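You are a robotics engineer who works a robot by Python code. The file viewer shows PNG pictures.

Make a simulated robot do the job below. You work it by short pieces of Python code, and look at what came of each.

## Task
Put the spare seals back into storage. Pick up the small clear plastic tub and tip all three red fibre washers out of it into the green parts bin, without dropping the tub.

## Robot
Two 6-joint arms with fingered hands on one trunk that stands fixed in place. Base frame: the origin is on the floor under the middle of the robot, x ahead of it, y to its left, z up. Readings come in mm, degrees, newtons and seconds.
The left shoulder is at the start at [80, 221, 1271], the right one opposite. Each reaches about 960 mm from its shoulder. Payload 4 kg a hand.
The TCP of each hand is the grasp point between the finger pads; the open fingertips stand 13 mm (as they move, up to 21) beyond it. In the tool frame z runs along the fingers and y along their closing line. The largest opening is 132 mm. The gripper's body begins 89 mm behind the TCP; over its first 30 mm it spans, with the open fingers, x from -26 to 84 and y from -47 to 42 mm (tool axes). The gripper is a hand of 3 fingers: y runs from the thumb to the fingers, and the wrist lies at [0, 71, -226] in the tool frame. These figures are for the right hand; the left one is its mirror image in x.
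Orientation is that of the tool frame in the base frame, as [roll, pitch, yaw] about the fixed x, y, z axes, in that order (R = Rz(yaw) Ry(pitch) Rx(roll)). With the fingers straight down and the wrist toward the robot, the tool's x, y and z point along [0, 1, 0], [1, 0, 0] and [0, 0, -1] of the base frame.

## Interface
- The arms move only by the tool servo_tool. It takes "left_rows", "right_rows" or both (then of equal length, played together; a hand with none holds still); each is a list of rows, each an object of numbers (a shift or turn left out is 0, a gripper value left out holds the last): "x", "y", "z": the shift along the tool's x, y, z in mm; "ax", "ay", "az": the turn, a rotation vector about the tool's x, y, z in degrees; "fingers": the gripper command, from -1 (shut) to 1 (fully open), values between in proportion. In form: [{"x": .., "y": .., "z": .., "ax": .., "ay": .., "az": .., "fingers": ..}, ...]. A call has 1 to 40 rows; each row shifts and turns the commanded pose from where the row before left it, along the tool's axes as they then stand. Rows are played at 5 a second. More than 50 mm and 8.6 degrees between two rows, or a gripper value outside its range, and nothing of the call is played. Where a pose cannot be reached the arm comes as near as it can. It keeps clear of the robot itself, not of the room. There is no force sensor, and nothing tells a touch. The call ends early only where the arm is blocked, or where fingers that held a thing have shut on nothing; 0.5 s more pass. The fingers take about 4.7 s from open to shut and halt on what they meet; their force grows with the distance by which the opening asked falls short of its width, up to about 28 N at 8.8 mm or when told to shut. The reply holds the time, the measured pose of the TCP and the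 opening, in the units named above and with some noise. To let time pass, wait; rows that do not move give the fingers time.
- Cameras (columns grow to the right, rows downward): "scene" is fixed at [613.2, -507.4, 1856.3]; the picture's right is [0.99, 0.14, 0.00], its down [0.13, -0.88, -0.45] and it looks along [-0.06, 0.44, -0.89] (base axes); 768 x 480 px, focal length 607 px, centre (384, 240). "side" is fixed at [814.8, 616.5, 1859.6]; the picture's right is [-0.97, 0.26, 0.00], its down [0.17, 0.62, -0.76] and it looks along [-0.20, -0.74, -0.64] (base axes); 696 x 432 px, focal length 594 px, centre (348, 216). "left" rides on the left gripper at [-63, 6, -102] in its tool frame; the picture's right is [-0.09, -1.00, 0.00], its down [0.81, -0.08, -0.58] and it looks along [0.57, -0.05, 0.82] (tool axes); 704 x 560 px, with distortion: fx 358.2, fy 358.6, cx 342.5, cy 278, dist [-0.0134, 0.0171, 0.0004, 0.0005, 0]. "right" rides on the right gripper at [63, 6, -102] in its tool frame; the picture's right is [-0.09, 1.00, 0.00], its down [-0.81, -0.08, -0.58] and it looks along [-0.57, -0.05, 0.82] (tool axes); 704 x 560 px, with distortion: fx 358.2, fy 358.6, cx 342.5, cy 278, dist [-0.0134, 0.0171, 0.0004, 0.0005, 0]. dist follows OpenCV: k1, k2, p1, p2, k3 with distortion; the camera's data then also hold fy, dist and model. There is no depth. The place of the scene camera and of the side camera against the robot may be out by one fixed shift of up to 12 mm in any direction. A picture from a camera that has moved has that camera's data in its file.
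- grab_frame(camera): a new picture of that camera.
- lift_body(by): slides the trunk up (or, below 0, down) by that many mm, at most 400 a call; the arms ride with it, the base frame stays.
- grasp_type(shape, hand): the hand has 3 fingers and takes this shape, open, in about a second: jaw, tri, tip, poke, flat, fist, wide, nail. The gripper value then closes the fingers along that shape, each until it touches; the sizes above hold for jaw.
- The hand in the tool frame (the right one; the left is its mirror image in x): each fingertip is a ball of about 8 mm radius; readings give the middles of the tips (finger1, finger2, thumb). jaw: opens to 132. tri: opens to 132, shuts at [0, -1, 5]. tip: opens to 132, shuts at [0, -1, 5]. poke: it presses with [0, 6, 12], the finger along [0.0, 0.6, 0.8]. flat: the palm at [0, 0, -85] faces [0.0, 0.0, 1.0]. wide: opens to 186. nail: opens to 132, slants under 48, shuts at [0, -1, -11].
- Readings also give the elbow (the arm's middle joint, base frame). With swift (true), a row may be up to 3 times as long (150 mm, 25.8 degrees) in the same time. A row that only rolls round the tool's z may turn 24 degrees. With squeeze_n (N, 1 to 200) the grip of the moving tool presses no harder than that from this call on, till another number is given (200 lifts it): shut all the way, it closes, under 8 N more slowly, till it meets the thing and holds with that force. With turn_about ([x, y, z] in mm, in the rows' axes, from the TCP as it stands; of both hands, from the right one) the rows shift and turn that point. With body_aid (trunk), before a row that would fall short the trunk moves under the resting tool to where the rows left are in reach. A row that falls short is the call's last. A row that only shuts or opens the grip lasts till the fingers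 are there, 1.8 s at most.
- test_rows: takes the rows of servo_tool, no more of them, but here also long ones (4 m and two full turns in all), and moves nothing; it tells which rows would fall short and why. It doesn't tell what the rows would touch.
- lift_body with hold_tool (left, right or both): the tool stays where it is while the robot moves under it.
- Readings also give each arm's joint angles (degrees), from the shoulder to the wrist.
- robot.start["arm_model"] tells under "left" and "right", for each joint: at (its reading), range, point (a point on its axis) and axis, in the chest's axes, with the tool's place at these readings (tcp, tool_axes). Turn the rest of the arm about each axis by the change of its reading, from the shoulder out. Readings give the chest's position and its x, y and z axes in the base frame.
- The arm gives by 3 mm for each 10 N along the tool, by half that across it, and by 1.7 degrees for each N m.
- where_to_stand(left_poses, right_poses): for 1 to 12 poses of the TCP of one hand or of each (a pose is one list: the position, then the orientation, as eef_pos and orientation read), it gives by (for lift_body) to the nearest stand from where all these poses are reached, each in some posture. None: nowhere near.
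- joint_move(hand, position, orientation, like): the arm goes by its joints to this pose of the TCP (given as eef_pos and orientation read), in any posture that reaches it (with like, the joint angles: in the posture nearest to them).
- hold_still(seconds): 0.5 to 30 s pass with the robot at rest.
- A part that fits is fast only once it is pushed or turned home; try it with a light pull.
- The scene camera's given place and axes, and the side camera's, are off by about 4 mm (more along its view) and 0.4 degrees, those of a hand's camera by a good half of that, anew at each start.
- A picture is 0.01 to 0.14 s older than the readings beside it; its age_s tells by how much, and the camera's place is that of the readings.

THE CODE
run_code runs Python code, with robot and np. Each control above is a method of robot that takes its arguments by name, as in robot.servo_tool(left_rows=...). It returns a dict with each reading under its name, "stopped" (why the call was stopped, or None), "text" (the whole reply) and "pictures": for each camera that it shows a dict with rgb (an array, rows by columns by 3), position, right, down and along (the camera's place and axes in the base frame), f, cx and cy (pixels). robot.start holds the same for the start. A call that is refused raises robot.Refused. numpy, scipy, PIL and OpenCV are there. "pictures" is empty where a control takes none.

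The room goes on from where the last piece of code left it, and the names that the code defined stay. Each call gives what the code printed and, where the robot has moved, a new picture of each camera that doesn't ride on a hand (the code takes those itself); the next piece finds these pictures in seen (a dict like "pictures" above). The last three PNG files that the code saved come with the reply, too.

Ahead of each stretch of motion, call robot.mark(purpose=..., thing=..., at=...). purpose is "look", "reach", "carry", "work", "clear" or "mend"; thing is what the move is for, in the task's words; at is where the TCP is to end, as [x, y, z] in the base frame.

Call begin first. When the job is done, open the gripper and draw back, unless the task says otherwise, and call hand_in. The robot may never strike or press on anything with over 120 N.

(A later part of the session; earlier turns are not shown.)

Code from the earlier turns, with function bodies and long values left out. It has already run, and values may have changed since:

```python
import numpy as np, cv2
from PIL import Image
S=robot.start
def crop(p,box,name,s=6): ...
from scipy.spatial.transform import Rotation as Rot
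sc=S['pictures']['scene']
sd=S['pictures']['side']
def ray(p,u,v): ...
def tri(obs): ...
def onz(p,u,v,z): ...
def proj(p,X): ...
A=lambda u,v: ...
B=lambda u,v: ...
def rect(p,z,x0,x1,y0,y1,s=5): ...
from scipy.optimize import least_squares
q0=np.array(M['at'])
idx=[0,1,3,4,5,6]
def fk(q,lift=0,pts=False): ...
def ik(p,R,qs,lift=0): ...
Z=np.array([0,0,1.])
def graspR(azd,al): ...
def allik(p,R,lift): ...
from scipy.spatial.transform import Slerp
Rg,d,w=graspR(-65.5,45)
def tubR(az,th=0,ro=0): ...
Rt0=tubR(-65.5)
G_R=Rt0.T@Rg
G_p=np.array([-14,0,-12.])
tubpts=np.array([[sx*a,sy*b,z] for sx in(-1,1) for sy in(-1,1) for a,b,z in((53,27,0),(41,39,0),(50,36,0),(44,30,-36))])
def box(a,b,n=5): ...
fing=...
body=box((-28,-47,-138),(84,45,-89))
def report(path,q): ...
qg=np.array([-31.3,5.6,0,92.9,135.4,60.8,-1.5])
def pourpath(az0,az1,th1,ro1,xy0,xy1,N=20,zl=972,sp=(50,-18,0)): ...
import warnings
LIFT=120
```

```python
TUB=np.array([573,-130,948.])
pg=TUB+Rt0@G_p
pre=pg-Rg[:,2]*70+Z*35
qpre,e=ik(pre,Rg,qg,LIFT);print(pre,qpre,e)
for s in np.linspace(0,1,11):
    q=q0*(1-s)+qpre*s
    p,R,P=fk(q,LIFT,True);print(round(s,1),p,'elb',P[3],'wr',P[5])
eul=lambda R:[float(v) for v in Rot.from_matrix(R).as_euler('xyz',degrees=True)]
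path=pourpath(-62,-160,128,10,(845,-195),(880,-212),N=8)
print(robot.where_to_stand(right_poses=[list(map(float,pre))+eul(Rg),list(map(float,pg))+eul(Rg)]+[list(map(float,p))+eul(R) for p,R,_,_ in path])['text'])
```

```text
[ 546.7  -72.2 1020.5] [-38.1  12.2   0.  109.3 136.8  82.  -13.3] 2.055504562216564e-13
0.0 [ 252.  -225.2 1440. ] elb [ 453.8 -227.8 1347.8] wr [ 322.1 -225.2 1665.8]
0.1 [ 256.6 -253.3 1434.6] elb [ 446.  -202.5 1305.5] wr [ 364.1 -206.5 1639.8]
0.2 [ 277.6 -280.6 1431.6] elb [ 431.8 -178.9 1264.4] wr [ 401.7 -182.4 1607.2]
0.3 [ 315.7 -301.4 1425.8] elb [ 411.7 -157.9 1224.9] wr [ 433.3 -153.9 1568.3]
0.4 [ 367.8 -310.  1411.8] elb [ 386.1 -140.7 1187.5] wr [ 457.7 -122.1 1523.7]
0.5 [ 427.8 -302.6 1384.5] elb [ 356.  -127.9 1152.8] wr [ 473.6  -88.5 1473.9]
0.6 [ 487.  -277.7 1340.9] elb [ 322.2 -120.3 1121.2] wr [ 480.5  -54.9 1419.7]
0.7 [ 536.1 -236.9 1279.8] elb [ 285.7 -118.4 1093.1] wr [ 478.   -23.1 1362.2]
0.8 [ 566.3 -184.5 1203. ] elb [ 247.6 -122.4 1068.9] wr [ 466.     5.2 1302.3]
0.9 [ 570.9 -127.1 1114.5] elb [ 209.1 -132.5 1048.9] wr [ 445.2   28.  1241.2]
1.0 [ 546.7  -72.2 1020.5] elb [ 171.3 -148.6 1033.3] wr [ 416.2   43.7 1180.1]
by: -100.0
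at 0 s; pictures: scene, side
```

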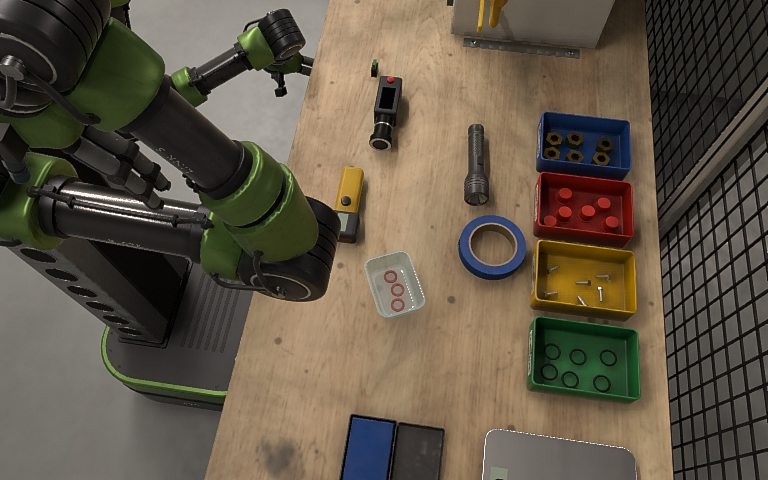

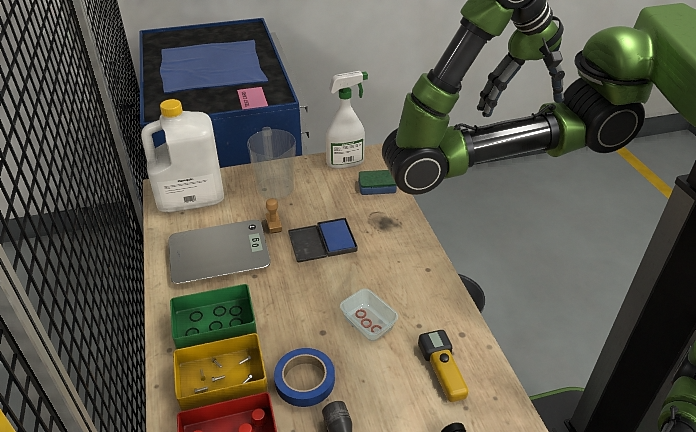

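```python
for L in (100,120,140):
    print(L,robot.where_to_stand(right_poses=[list(map(float,pre-Z*L))+eul(Rg),list(map(float,pg-Z*L))+eul(Rg)]+[list(map(float,p-Z*L))+eul(R) for p,R,_,_ in path])['text'])
def pose(r,h='right'):
    return np.array(r[h+'_eef_pos'],float),Rot.from_euler('xyz',r[h+'_orientation'],degrees=True).as_matrix()
def mkrows(p,R,poses):
    rows=[]
    for ps in poses:
        p1,R1=ps[0],ps[1]
        t=R.T@(p1-p);a=Rot.from_matrix(R.T@R1).as_rotvec(degrees=True)
        rows.append({k:float(v) for k,v in zip(('x','y','z','ax','ay','az'),np.r_[t,a])})
        p,R=p1,R1
    print('rows',len(rows),'max',max(np.linalg.norm([r['x'],r['y'],r['z']]) for r in rows).round(1),max(np.linalg.norm([r['ax'],r['ay'],r['az']]) for r in rows).round(1))
    return rows
def ease(N,k=3):
    v=np.minimum(1,np.minimum(np.arange(1,N+1),np.arange(N,0,-1))/(k+.5))
    return np.cumsum(v)/v.sum()
qpre,e=ik(pre,Rg,qg,0);print(qpre,e)
qq,e=ik(pg,Rg,qg,0);print(qq,e,fk(qq,0,True)[2][3:6])
for s in np.linspace(0,1,11):
    q=q0*(1-s)+qpre*s
    p,R,P=fk(q,0,True);print(round(s,1),p,'elb',P[3],'wr',P[5])
pr,Rr=pose(S)
off=pr-fk(q0)[0]
rr=mkrows(pr,Rr,[(fk(q0*(1-s)+qpre*s)[0]+off*(1-s),fk(q0*(1-s)+qpre*s)[1]) for s in ease(24)])
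pl,Rl=pose(S,'left');sh=np.array([80,221,0.])
Rz=lambda a:Rot.from_euler('z',a,degrees=True).as_matrix()
lr=mkrows(pl,Rl,[(sh+Rz(15*s)@(pl-sh),Rz(15*s)@Rl) for s in ease(24)])
print(robot.test_rows(left_rows=lr,right_rows=rr)['text'])
Image.fromarray(S['pictures']['left']['rgb']).save('a.png')
crop(sc,(120,0,360,150),'b.png',4)
```

```text
100 by: -200.0
120 by: -200.0
140 by: -200.0
[-38.1  22.7   0.  117.6 137.1  95.8 -26.1] 5.020612541143787e-12
[-31.5  13.5   0.  114.1 141.7  83.1 -21.5] 3.080999831638618e-13 [[ 186.3 -155.   916.2]
 [ 280.   -97.7  953.2]
 [ 436.8   -1.4 1095.6]]
0.0 [ 252.  -225.2 1320. ] elb [ 453.8 -227.8 1227.8] wr [ 322.1 -225.2 1545.8]
0.1 [ 258.3 -250.4 1312.3] elb [ 447.6 -202.4 1192.3] wr [ 354.8 -207.  1523.7]
0.2 [ 277.2 -273.9 1306.6] elb [ 436.3 -178.4 1157.6] wr [ 383.9 -184.5 1497.7]
0.3 [ 308.9 -291.4 1299.7] elb [ 420.3 -156.4 1123.8] wr [ 408.6 -158.5 1467.8]
0.4 [ 351.3 -299.  1288.4] elb [ 399.9 -137.1 1091.5] wr [ 428.2 -129.7 1434.4]
0.5 [ 400.7 -293.5 1269.6] elb [ 375.8 -121.3 1060.7] wr [ 442.1  -99.1 1397.7]
0.6 [ 451.6 -273.  1241. ] elb [ 348.4 -109.5 1031.9] wr [ 449.7  -67.7 1358.2]
0.7 [ 497.6 -237.7 1201.1] elb [ 318.5 -102.2 1005.3] wr [ 450.9  -36.5 1316.2]
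0.8 [ 532.3 -189.7 1149.9] elb [286.9 -99.5 981.1] wr [ 445.5   -6.8 1272.1]
0.9 [ 550.1 -132.7 1088.8] elb [ 254.3 -101.8  959.5] wr [ 433.9   20.3 1226.6]
1.0 [ 546.7  -72.2 1020.5] elb [ 221.6 -109.2  940.8] wr [ 416.2   43.6 1180.1]
rows 24 max 41.3 9.7
rows 24 max 3.5 0.7
every row is in reach
left fingertips at the last pose, as now bent (base frame): [[293.0, 479.0, 758.0], [286.0, 500.0, 766.0], [151.0, 462.0, 713.0]]
right fingertips at the last pose, as now bent (base frame): [[484.0, -114.0, 1025.0], [477.0, -99.0, 1008.0], [615.0, -44.0, 1018.0]]
at 0 s; pictures: scene, side, a.png, b.png
```

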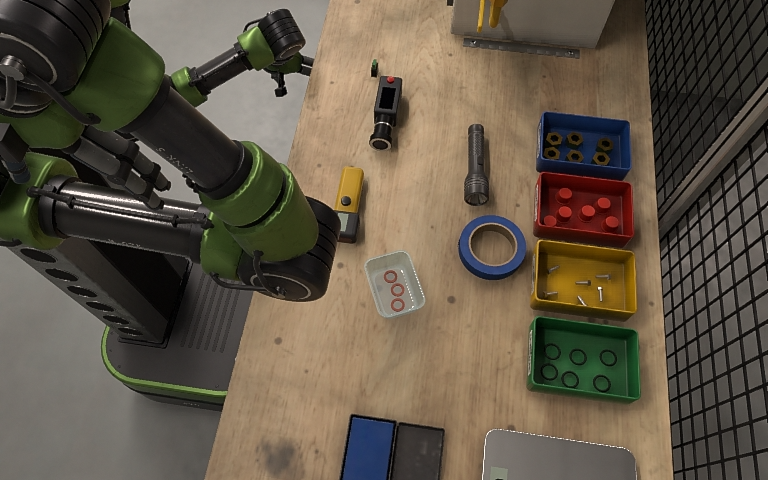

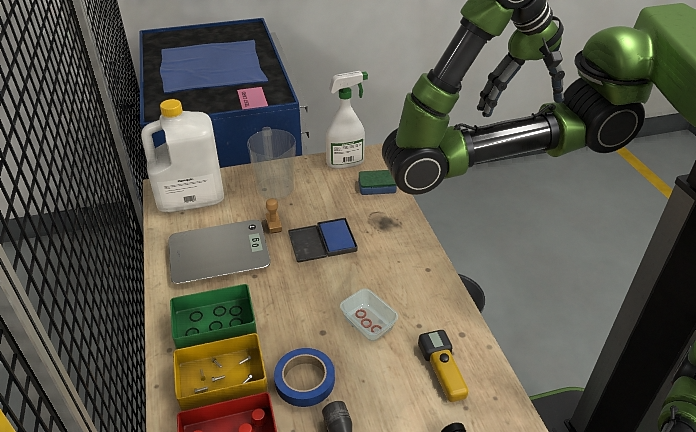

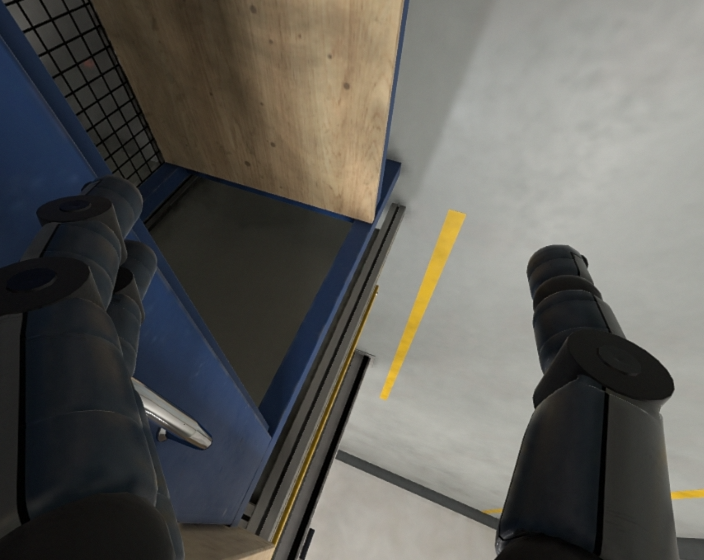

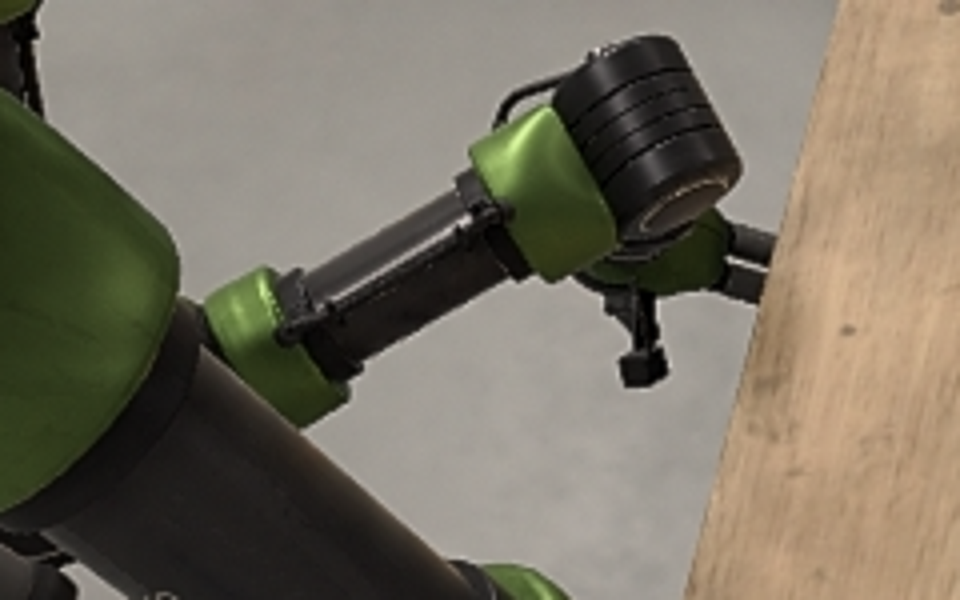

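```python
L=120
for n,(p,R) in enumerate([(pre,Rg),(pg,Rg)]+[(a[0],a[1]) for a in path]):
    print(n,p,robot.where_to_stand(right_poses=[list(map(float,p-Z*L))+eul(R)])['text'])
qpre,e=ik(pre,Rg,qg,L)
path=pourpath(-62,-160,128,10,(845,-195),(880,-212),N=20)
ps=[fk(q0*(1-s)+qpre*s) for s in np.linspace(.1,1,10)]+[(pg-Z*L,Rg),(pg-Z*L+Z*60,Rg)]+[(a[0]-Z*L,a[1]) for a in path]
print(robot.test_rows(right_rows=mkrows(pr,Rr,ps))['text'])
```

```text
0 [ 546.7  -72.2 1020.5] by: 0.0
1 [ 567.2 -117.3  936. ] by: 0.0
2 [ 830.8 -130.   996. ] by: -200.0
3 [ 847.6 -132.6 1012.4] by: -200.0
4 [ 861.1 -139.7 1026. ] by: -200.0
5 [ 870.6 -151.  1035.4] by: -200.0
6 [ 875.7 -165.6 1039.8] by: -200.0
7 [ 875.8 -182.1 1043.1] by: -200.0
8 [ 870.  -198.4 1046.4] by: -200.0
9 [ 862.  -214.5 1043.2] by: -200.0
10 [ 852.9 -228.9 1035.1] by: -200.0
rows 33 max 264.0 21.4
every row is in reach
right fingertips at the last pose, as now bent (base frame): [[839.0, -159.0, 893.0], [841.0, -155.0, 917.0], [874.0, -301.0, 925.0]]
at 0 s; pictures: scene, side
```

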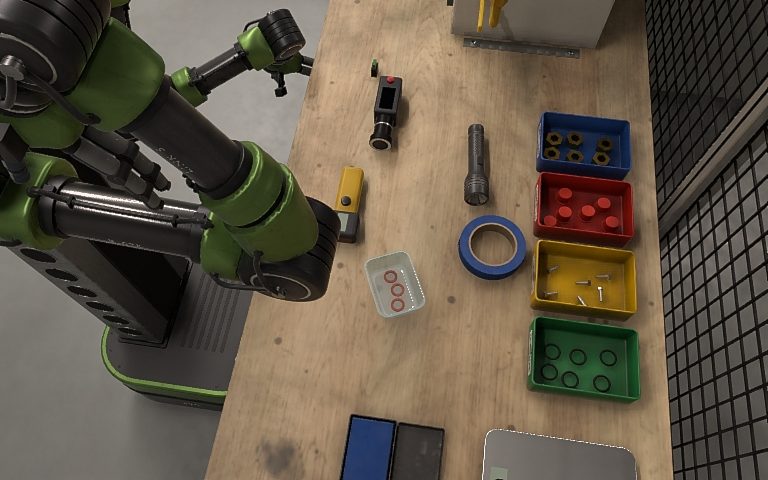

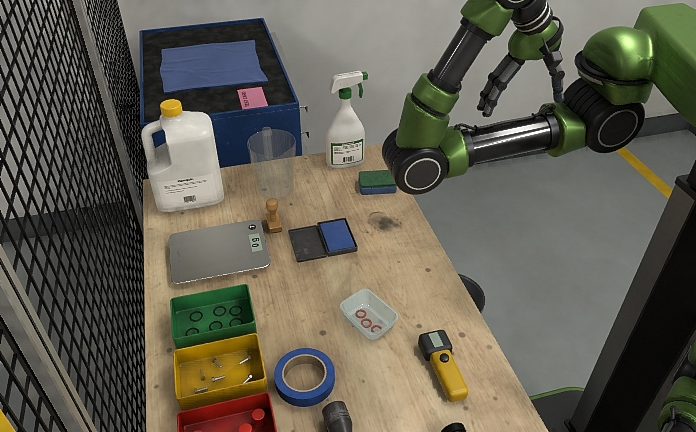

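```python
lp=[(sh+Rz(16*s)@(pl-sh),Rz(16*s)@Rl) for s in ease(5,2)]
robot.mark(purpose='clear',thing='left hand out from under the bench edge',at=[float(v) for v in lp[-1][0]])
r=robot.servo_tool(left_rows=mkrows(pl,Rl,lp));print(r['stopped'],r['left_eef_pos'])
assert r['stopped'] is None and r['left_eef_pos'][0]<230
robot.mark(purpose='reach',thing='small clear plastic tub',at=[float(v) for v in pre])
r=robot.lift_body(by=120);print(r['text'])
assert r['stopped'] is None
p1,R1=pose(r);qa=np.array(r['right_joint angles']);off=p1-fk(qa,120)[0]
ps=[(fk(qa*(1-s)+qpre*s,120)[0]+off*(1-s),fk(qa*(1-s)+qpre*s,120)[1]) for s in ease(28)]
r=robot.servo_tool(right_rows=mkrows(p1,R1,ps));print(r['text'])
h1=robot.grab_frame(camera='right')['pictures']['right'];Image.fromarray(h1['rgb']).resize((1408,1120),Image.BICUBIC).save('a.png')
r1=r
```

```text
rows 5 max 23.8 4.7
None [216.8, 476.4, 741.5]
t: 3.8
left_eef_pos: [217.4, 475.7, 860.0]
left_orientation: [159.0, -20.4, 109.9]
left_width: 131.9
left_shape: jaw
left_fingertips: [[-12.0, 74.3, 4.7], [12.1, 74.6, 5.7], [0.2, -74.5, 4.2]]
left_joint angles: [49.1, -23.0, 0.0, 127.9, -28.3, -110.3, -34.7]
left_elbow: [6.6, 136.8, 1029.1]
right_eef_pos: [255.2, -225.8, 1436.5]
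right_orientation: [-179.9, 0.0, 90.1]
right_width: 132.0
right_shape: jaw
right_fingertips: [[12.2, 74.5, 5.0], [-12.3, 74.7, 4.7], [-0.7, -74.7, 3.8]]
right_joint angles: [1.2, 77.3, 0.0, 131.4, 0.9, 111.3, -0.6]
right_elbow: [456.0, -228.2, 1349.6]
trunk travel left (down, up): [-644.0, 196.0]
chest position: [2.2, 0.4, 1391.2]
chest axes: [[1.0, 0.0, -0.0016], [0.0, 1.0, 0.0], [0.0016, 0.0, 1.0]]
rows 28 max 43.1 8.4
t: 10.7
left_eef_pos: [217.5, 476.2, 861.7]
left_orientation: [159.0, -20.4, 109.9]
left_width: 131.9
left_shape: jaw
left_fingertips: [[-12.0, 74.3, 4.7], [12.1, 74.6, 5.7], [0.2, -74.5, 4.2]]
left_joint angles: [49.1, -23.0, 0.0, 128.0, -28.3, -110.4, -34.6]
left_elbow: [6.6, 136.8, 1029.1]
right_eef_pos: [544.8, -72.9, 1024.6]
right_orientation: [-179.9, -45.1, -65.8]
right_width: 132.0
right_shape: jaw
right_fingertips: [[12.2, 74.5, 5.0], [-12.3, 74.7, 4.7], [-0.7, -74.7, 3.8]]
right_joint angles: [-38.3, 12.2, 0.0, 110.1, 136.5, 82.7, -13.6]
right_elbow: [170.9, -149.9, 1032.2]
right joints allow a turn about the tool's z of: [100.0, -40.0]
trunk travel left (down, up): [-644.0, 196.0]
chest position: [2.3, 0.8, 1392.2]
chest axes: [[1.0, 0.0, -0.0013], [0.0, 1.0, -0.0006], [0.0013, 0.0006, 1.0]]
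at 11 s; pictures: scene, side, a.png
```

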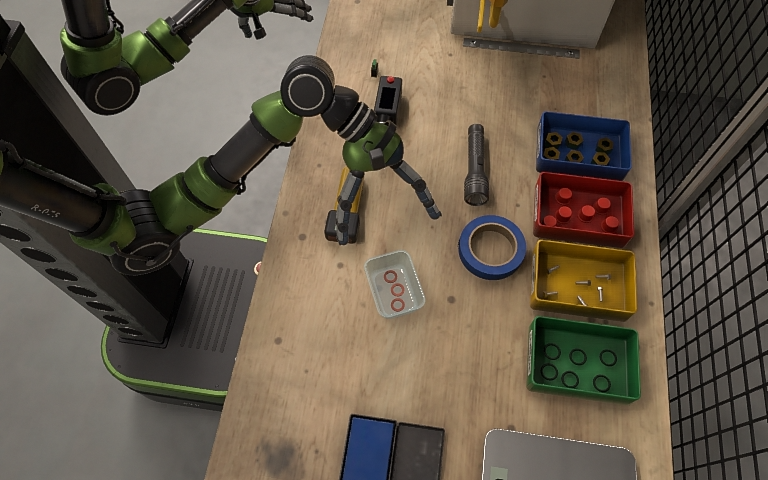

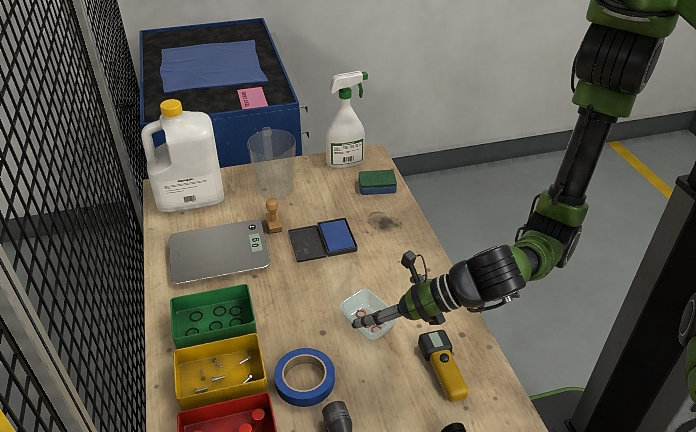

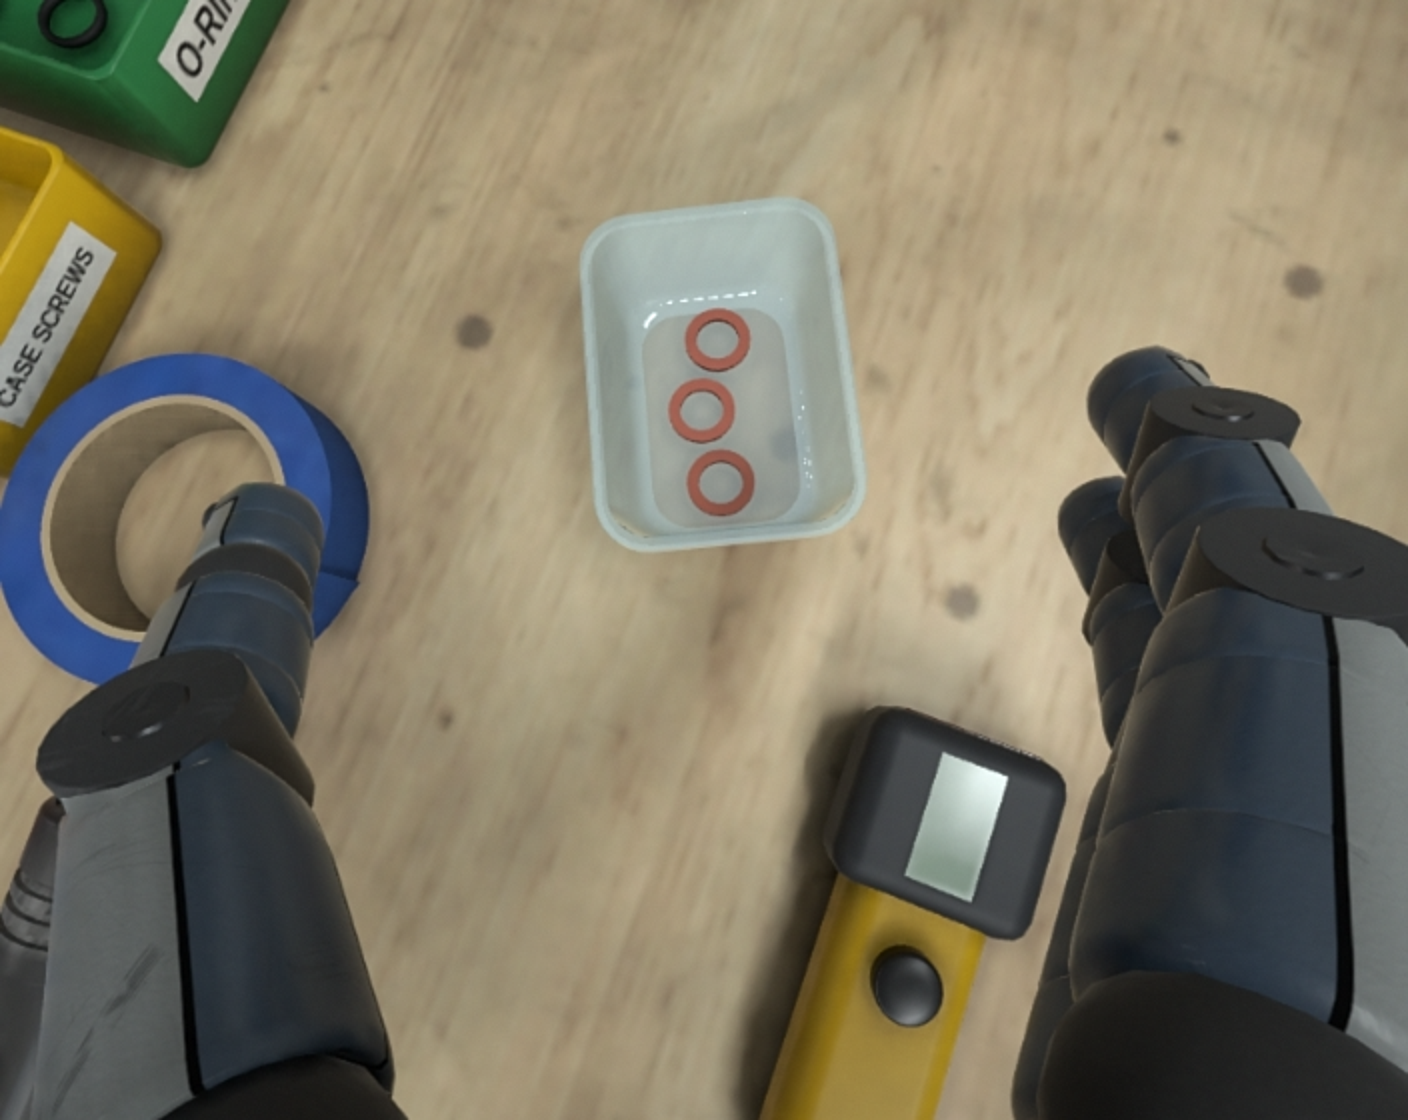

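```python
H=lambda u,v:(h1,u/2,v/2)
C3=lambda u,v:(sc,230+u/3,150+v/3)
pts=[([563.5,-106,917.4],(720,482)),([578.3,-127.7,916.1],(701,410)),([582.3,-154.5,916.2],(717,339)),([668.6,-130.4,912],(474,331)),([399.8,-240.1,911.5],(1304,281))]
o1=tri([A(254,760),B(486,320)])[0];print(o1);pts.append((o1,(73,16)))
def f(t):
    return np.concatenate([proj(h1,np.array(X)+t)[0]-np.array(uv)/2 for X,uv in pts])
s=least_squares(f,[0,0,0]);print('shift',s.x,s.fun)
for a,b in [((664,448),(474,331)),((145,572),(1304,281)),((229,664),(1172,135)),((330,346),(962,601)),((607,231),(447,719))]:
    print(tri([C3(*a),H(*b)]))
print(tri([B(1007,377),H(474,331)]),tri([(sd,428.5,270),H(1304,281)]))
p1,R1=pose(r1)
tips=np.array(r1['right_fingertips'])@R1.T+p1
def ov(p,X,box,name,s=8):
    im=np.array(Image.fromarray(p['rgb']).crop(box).resize(((box[2]-box[0])*s,(box[3]-box[1])*s),Image.BICUBIC))
    for u,v in proj(p,X): cv2.circle(im,(int((u-box[0])*s),int((v-box[1])*s)),3,(255,0,255),-1)
    Image.fromarray(im).save(name)
ov(seen['scene'],tips,(320,170,460,260),'a.png')
ov(seen['side'],tips,(330,270,450,350),'b.png')
crop(S['pictures']['right'],(380,0,704,380),'c.png',3)
```

```text
[ 834.4 -197.8  916. ]
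shift [-6.1  1.7  6. ] [ -6.7   1.7  -7.1   0.2  -6.7  -2.9 -14.4  -1.9  14.2  -4.9  21.5   8.3]
(array([ 666.8, -132.5,  904.1]), [np.float64(7.2), np.float64(7.2)])
(array([ 399.9, -239.3,  909.6]), [np.float64(3.3), np.float64(3.3)])
(array([ 453.1, -281.8,  907.6]), [np.float64(4.2), np.float64(4.2)])
(array([475.6, -97.9, 917.8]), [np.float64(3.9), np.float64(3.9)])
(array([621.9,   0.9, 897.6]), [np.float64(7.4), np.float64(7.4)])
(array([ 662.6, -137.8,  900.3]), [np.float64(0.9), np.float64(0.9)]) (array([ 397.4, -237.7,  912.9]), [np.float64(1.1), np.float64(1.1)])
at 11 s; pictures: a.png, b.png, c.png
```

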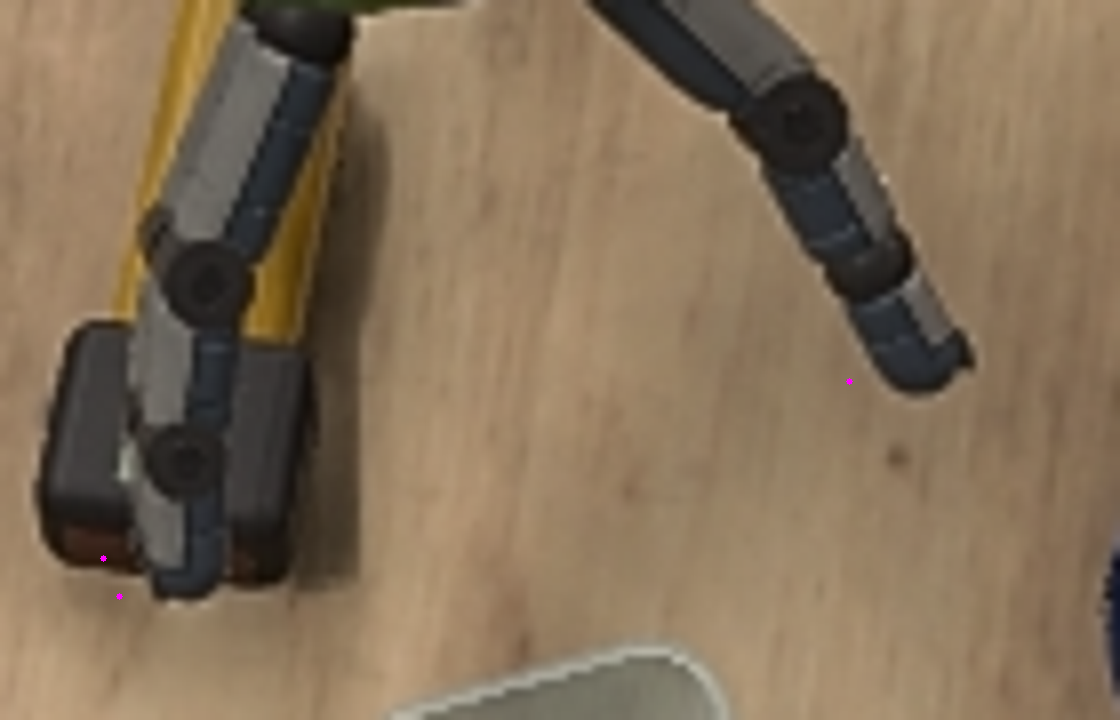

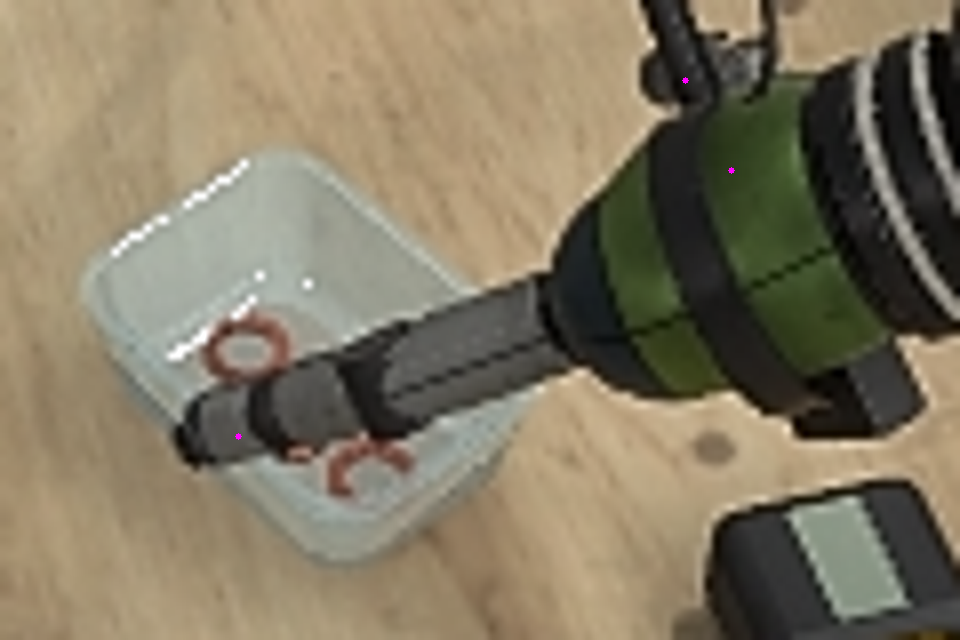

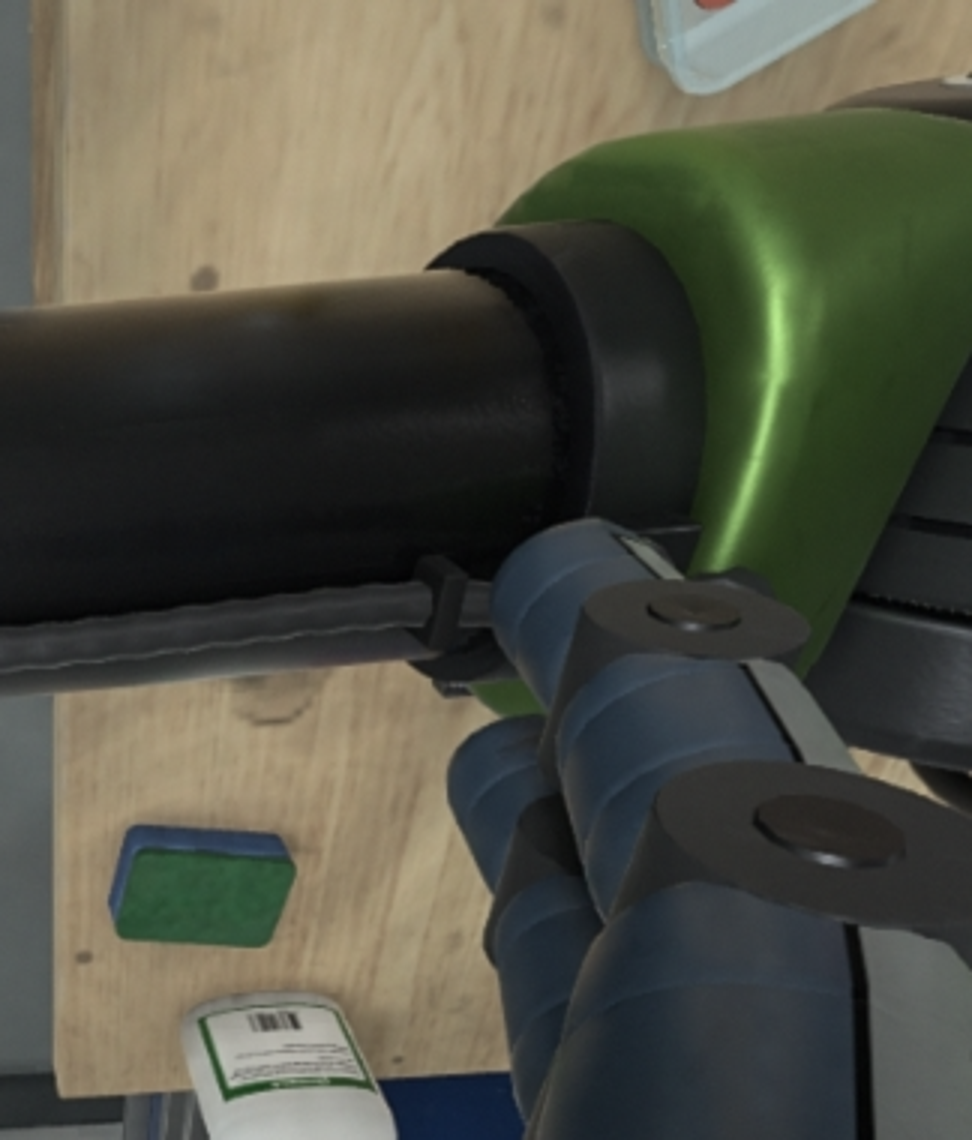

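```python
g=robot.grab_frame(camera='right');h2=g['pictures']['right']
np.set_printoptions(precision=3)
for h in (h1,h2): print(h['position'],h['right'],h['down'],h['along'],h['age_s'])
print('nominal',p1+R1@np.array([63,6,-102]),R1@np.array([-.09,1,0]),R1@np.array([-.57,-.05,.82]))
print(np.abs(h1['rgb'].astype(int)-h2['rgb']).mean())
np.set_printoptions(precision=1)
def adj(p,x):
    q=dict(p);R=Rot.from_rotvec(np.radians(x[3:6])).as_matrix()
    q['position']=p['position']+x[:3]
    for k in('right','down','along'):q[k]=R@p[k]
    return q
pts2=pts+[(onz(*C3(*a),912)-[3.5,0,0],b) for a,b in[((229,664),(1172,135)),((330,346),(962,601)),((607,231),(447,719))]]
s=least_squares(lambda x:np.concatenate([proj(adj(h1,x),np.array(X))[0]-np.array(uv)/2 for X,uv in pts2]),np.zeros(6));print(s.x,s.fun)
Image.fromarray(h2['rgb']).resize((1408,1120),Image.BICUBIC).save('a.png')
```

```text
[ 529.4  -50.1 1141.2] [-0.935 -0.348 -0.065] [-0.333  0.927 -0.172] [ 0.12  -0.139 -0.983] 0.033
[ 529.4  -50.1 1141.2] [-0.935 -0.348 -0.065] [-0.333  0.927 -0.172] [ 0.12  -0.139 -0.983] 0.033
nominal [ 527.78   -50.1   1141.217] [-0.938 -0.353 -0.065] [ 0.12  -0.142 -0.983]
0.8808433103354978
[29.6 -9.4 11.4  3.1  4.5 -1.3] [ 1.7  2.8  0.7  2.2 -0.2 -0.4 -6.9 -0.7 -5.8  0.1  7.5 -4.9  0.6 -6.4  0.9  0.5  1.4  6. ]
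at 11 s; pictures: a.png
```

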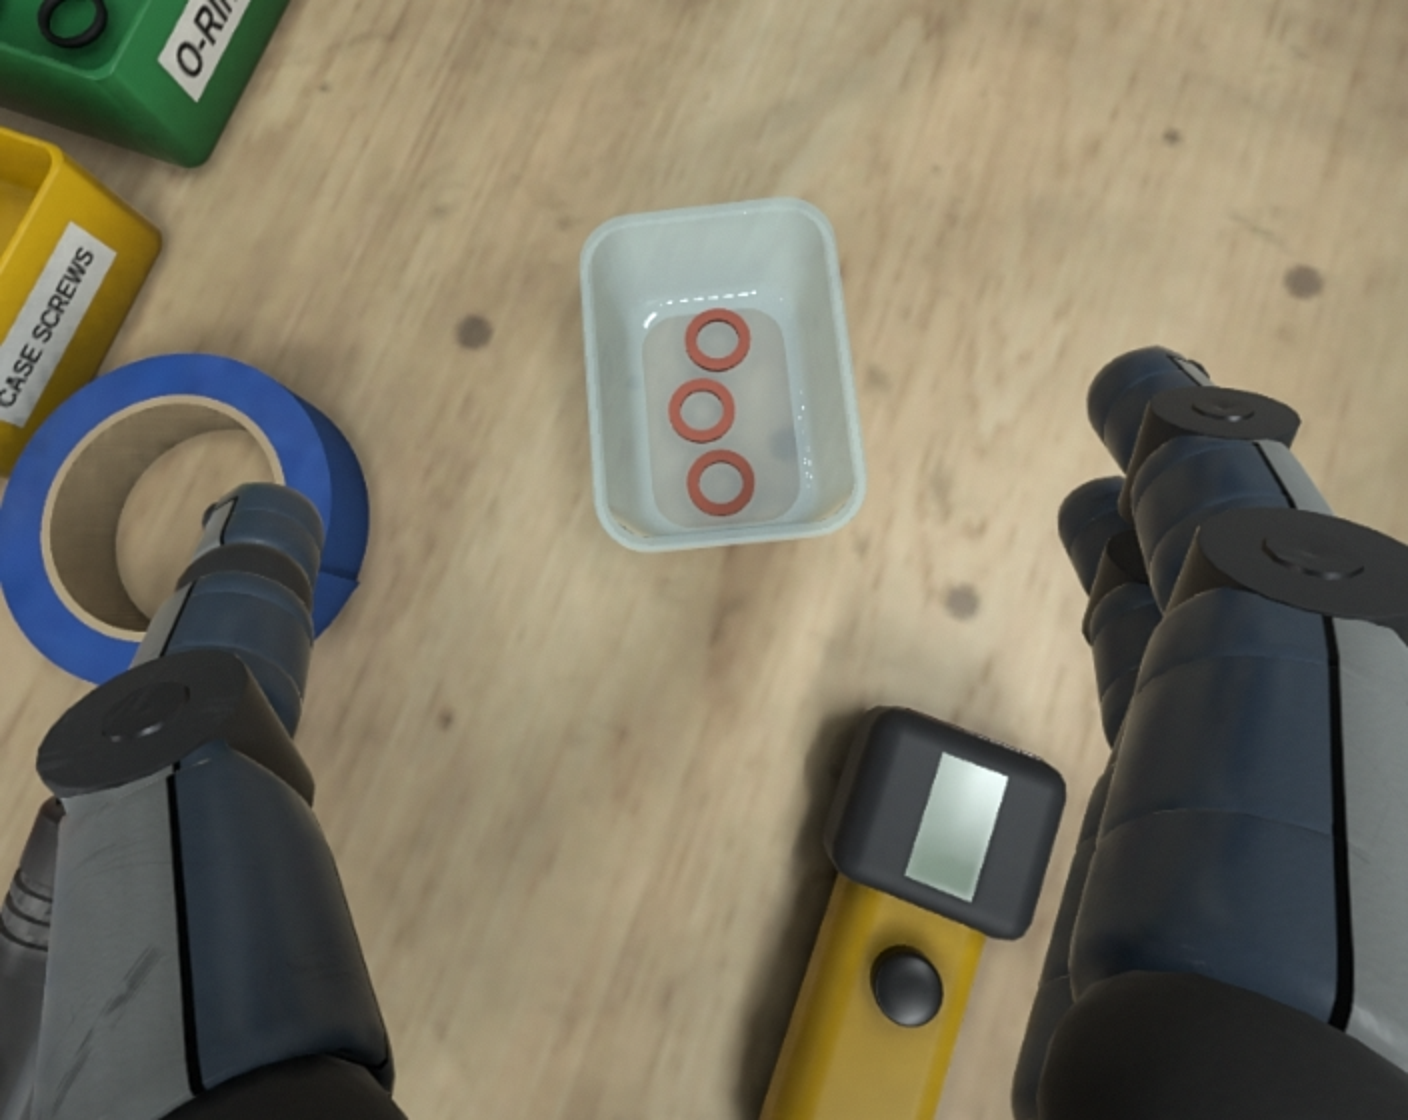

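```python
h0=S['pictures']['right']
cams=dict(sc=sc,sd=sd,h1=h1,h0=h0)
a9=lambda u,v:('sc',345+u/9,235+v/9);b9=lambda u,v:('sd',320+u/9,270+v/9)
a6=lambda u,v:('sc',510+u/6,225+v/6);b6=lambda u,v:('sd',155+u/6,270+v/6)
c3=lambda u,v:('sc',230+u/3,150+v/3);hh=lambda u,v:('h1',u/2,v/2)
obs={'w1':[a9(410,373),b9(508,535),hh(720,482)],'w2':[a9(474,493),b9(417,479),hh(701,410)],'w3':[a9(475,630),b9(366,394),hh(717,339)],
'k1':[c3(664,448),b6(1007,377),hh(474,331)],'k2':[c3(145,572),('sd',428.5,270),hh(1304,281),('h0',380+204/3,278/3)],
'k3':[c3(229,664),hh(1172,135),('sd',120+1115/4,60+807/4)],'k4':[c3(330,346),hh(962,601),('sd',330+714/8,270+447/8)],'k5':[c3(607,231),hh(447,719)],
'or':[a6(408,792),b6(364,338),hh(73,16)],'tape':[c3(790,283),b6(895,617)],
'g1':[a6(157,550),b6(597,310),hh(104,76)],'g2':[a6(765,630),b6(105,415)],'g3':[a6(778,1040),b6(94,178)],'g4':[a6(135,948),b6(552,85)]}
known=[(tips[2],('sc',320+917/8,170+352/8)),(tips[2],('sd',330+222/8,270+425/8)),(tips[0],('sc',320+186/8,170+565/8))]
names=list(obs);X0=np.array([tri([(cams[c],u,v) for c,u,v in obs[n]])[0] for n in names])
def unpack(x):
    return {k:adj(cams[k],x[6*i:6*i+6]) for i,k in enumerate(cams)},x[24],x[25:].reshape(-1,3)
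def f(x):
    C,zt,X=unpack(x);res=[]
    for n,P in zip(names,X):
        for c,u,v in obs[n]: res+=list((proj(C[c],P)[0]-[u,v])/(1.0 if n[0]=='g' or c[0]=='h' else .4))
        if n[0]=='k':res.append((P[2]-zt)/.2)
    for P,(c,u,v) in known: res+=list((proj(C[c],P)[0]-[u,v])/1.2)
    for i,k in enumerate(cams):
        res+=list(x[6*i:6*i+3]/(7 if k[0]=='s' else 1.8))+list(x[6*i+3:6*i+6]/(.35 if k[0]=='s' else .25))
    return np.array(res)
s=least_squares(f,np.r_[np.zeros(24),912,X0.ravel()])
C,zt,X=unpack(s.x);print('cost',s.cost,'table',zt,'+-',np.sqrt(np.linalg.inv(s.jac.T@s.jac)[24,24]));print(s.x[:24].reshape(4,6))
for n,P in zip(names,X):print(n,P)
# rim height from matching widths
edges_h=dict(L=[(582,280),(595,500)],R=[(839,255),(865,480)],F=[(630,213),(775,198)],N=[(650,551),(815,537)])
edges_s=dict(L=[(600,225),(718,555)],R=[(175,305),(292,680)],F=[(410,754),(670,665)],N=[(235,207),(480,136)])
for z in (940,945,950):
    print('z',z)
    for cam,E,fn in((C['h1'],edges_h,hh),(C['sc'],edges_s,a9)):
        o={k:np.array([onz(cam,*fn(*p)[1:],z) for p in v]) for k,v in E.items()}
        print('  w',o['L']@w,o['R']@w,'d',o['F']@d,o['N']@d)
print(proj(h1,tips)*2)
```

```text
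cost 3.9593094206313846 table 900.5744272743525 +- 1.9070528341407047
[[-6.9 -2.6 -3.8 -0.2  0.2  0.2]
 [-1.8  1.7 -1.2  0.  -0.1 -0.2]
 [-0.5  0.8  0.5  0.1  0.2  0.1]
 [-0.4 -0.1 -0.1 -0.   0.1 -0. ]]
w1 [ 554.8 -110.4  905.9]
w2 [ 569.8 -132.4  905. ]
w3 [ 573.8 -159.2  905.1]
k1 [ 660.8 -135.2  900.6]
k2 [ 390.  -245.8  900.6]
k3 [ 445.3 -288.5  900.6]
k4 [ 465.9 -100.1  900.6]
k5 [614.1  -3.7 900.6]
or [ 868.6 -205.6  906.1]
tape [720.2 -34.9 924.6]
g1 [ 791.8 -162.9  945.1]
g2 [ 949.  -161.9  945.1]
g3 [ 948.4 -267.5  943.4]
g4 [ 791.  -267.8  944.7]
z 940
  w [496.9 496.2] [417.6 417.9] d [410.4 410.3] [302.1 302.3]
  w [496.5 497.4] [417.4 418. ] d [413.9 411. ] [303.6 302.5]
z 945
  w [496.  495.3] [418.7 419. ] d [406.7 406.7] [301.2 301.4]
  w [495.6 496.5] [416.9 417.6] d [415.6 412.7] [305.9 304.7]
z 950
  w [495.1 494.4] [419.8 420. ] d [403.1 403.1] [300.2 300.4]
  w [494.8 495.6] [416.5 417.2] d [417.2 414.3] [308.1 307. ]
[[1154.2  398.8]
 [1117.2  529.5]
 [ 273.   544.6]]
at 11 s; pictures: none, as the robot has not moved
```

```python
TUB=np.array([564.4,-135.7,937.]);G_p=np.array([-21,0,-6.])
pg=TUB+Rt0@G_p;print(pg)
robot.mark(purpose='reach',thing='small clear plastic tub',at=[float(v) for v in pg])
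sl=Slerp([0,1],Rot.from_matrix([R1,Rg]))
ss=np.clip(ease(6,3),0,1)
rows=mkrows(p1,R1,[(p1+(pg-p1)*s,sl(s).as_matrix()) for s in ss])
for x in rows:x['fingers']=0.55
r=robot.servo_tool(right_rows=rows)
def show(r):
    print({k:v for k,v in r.items() if k.startswith('right') or k in('stopped','t','chest position')})
def hand(name='a.png'):
    h=robot.grab_frame(camera='right')['pictures']['right'];Image.fromarray(h['rgb']).resize((1408,1120),Image.BICUBIC).save(name);return h
show(r);h3=hand()
crop(robot.grab_frame(camera='scene')['pictures']['scene'],(320,200,470,340),'b.png',6)
crop(robot.grab_frame(camera='side')['pictures']['side'],(310,260,450,380),'c.png',6)
```

```text
[ 555.7 -116.6  931. ]
rows 6 max 26.0 0.1
{'stopped': None, 't': 12.5, 'right_eef_pos': [556.4, -116.3, 929.7], 'right_orientation': [179.8, -45.1, -65.3], 'right_width': 104.1, 'right_shape': 'jaw', 'right_fingertips': [[12.4, 59.2, 5.8], [-11.5, 59.1, 6.6], [0.1, -60.2, 5.5]], 'right_joint angles': [-32.4, 5.1, 0.0, 102.8, 137.7, 68.3, -7.8], 'right_elbow': [138.3, -183.3, 1020.7], "right joints allow a turn about the tool's z of": [110.0, -40.0], 'chest position': [2.3, 0.5, 1392.2]}
at 12 s; pictures: scene, side, a.png, b.png, c.png
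```

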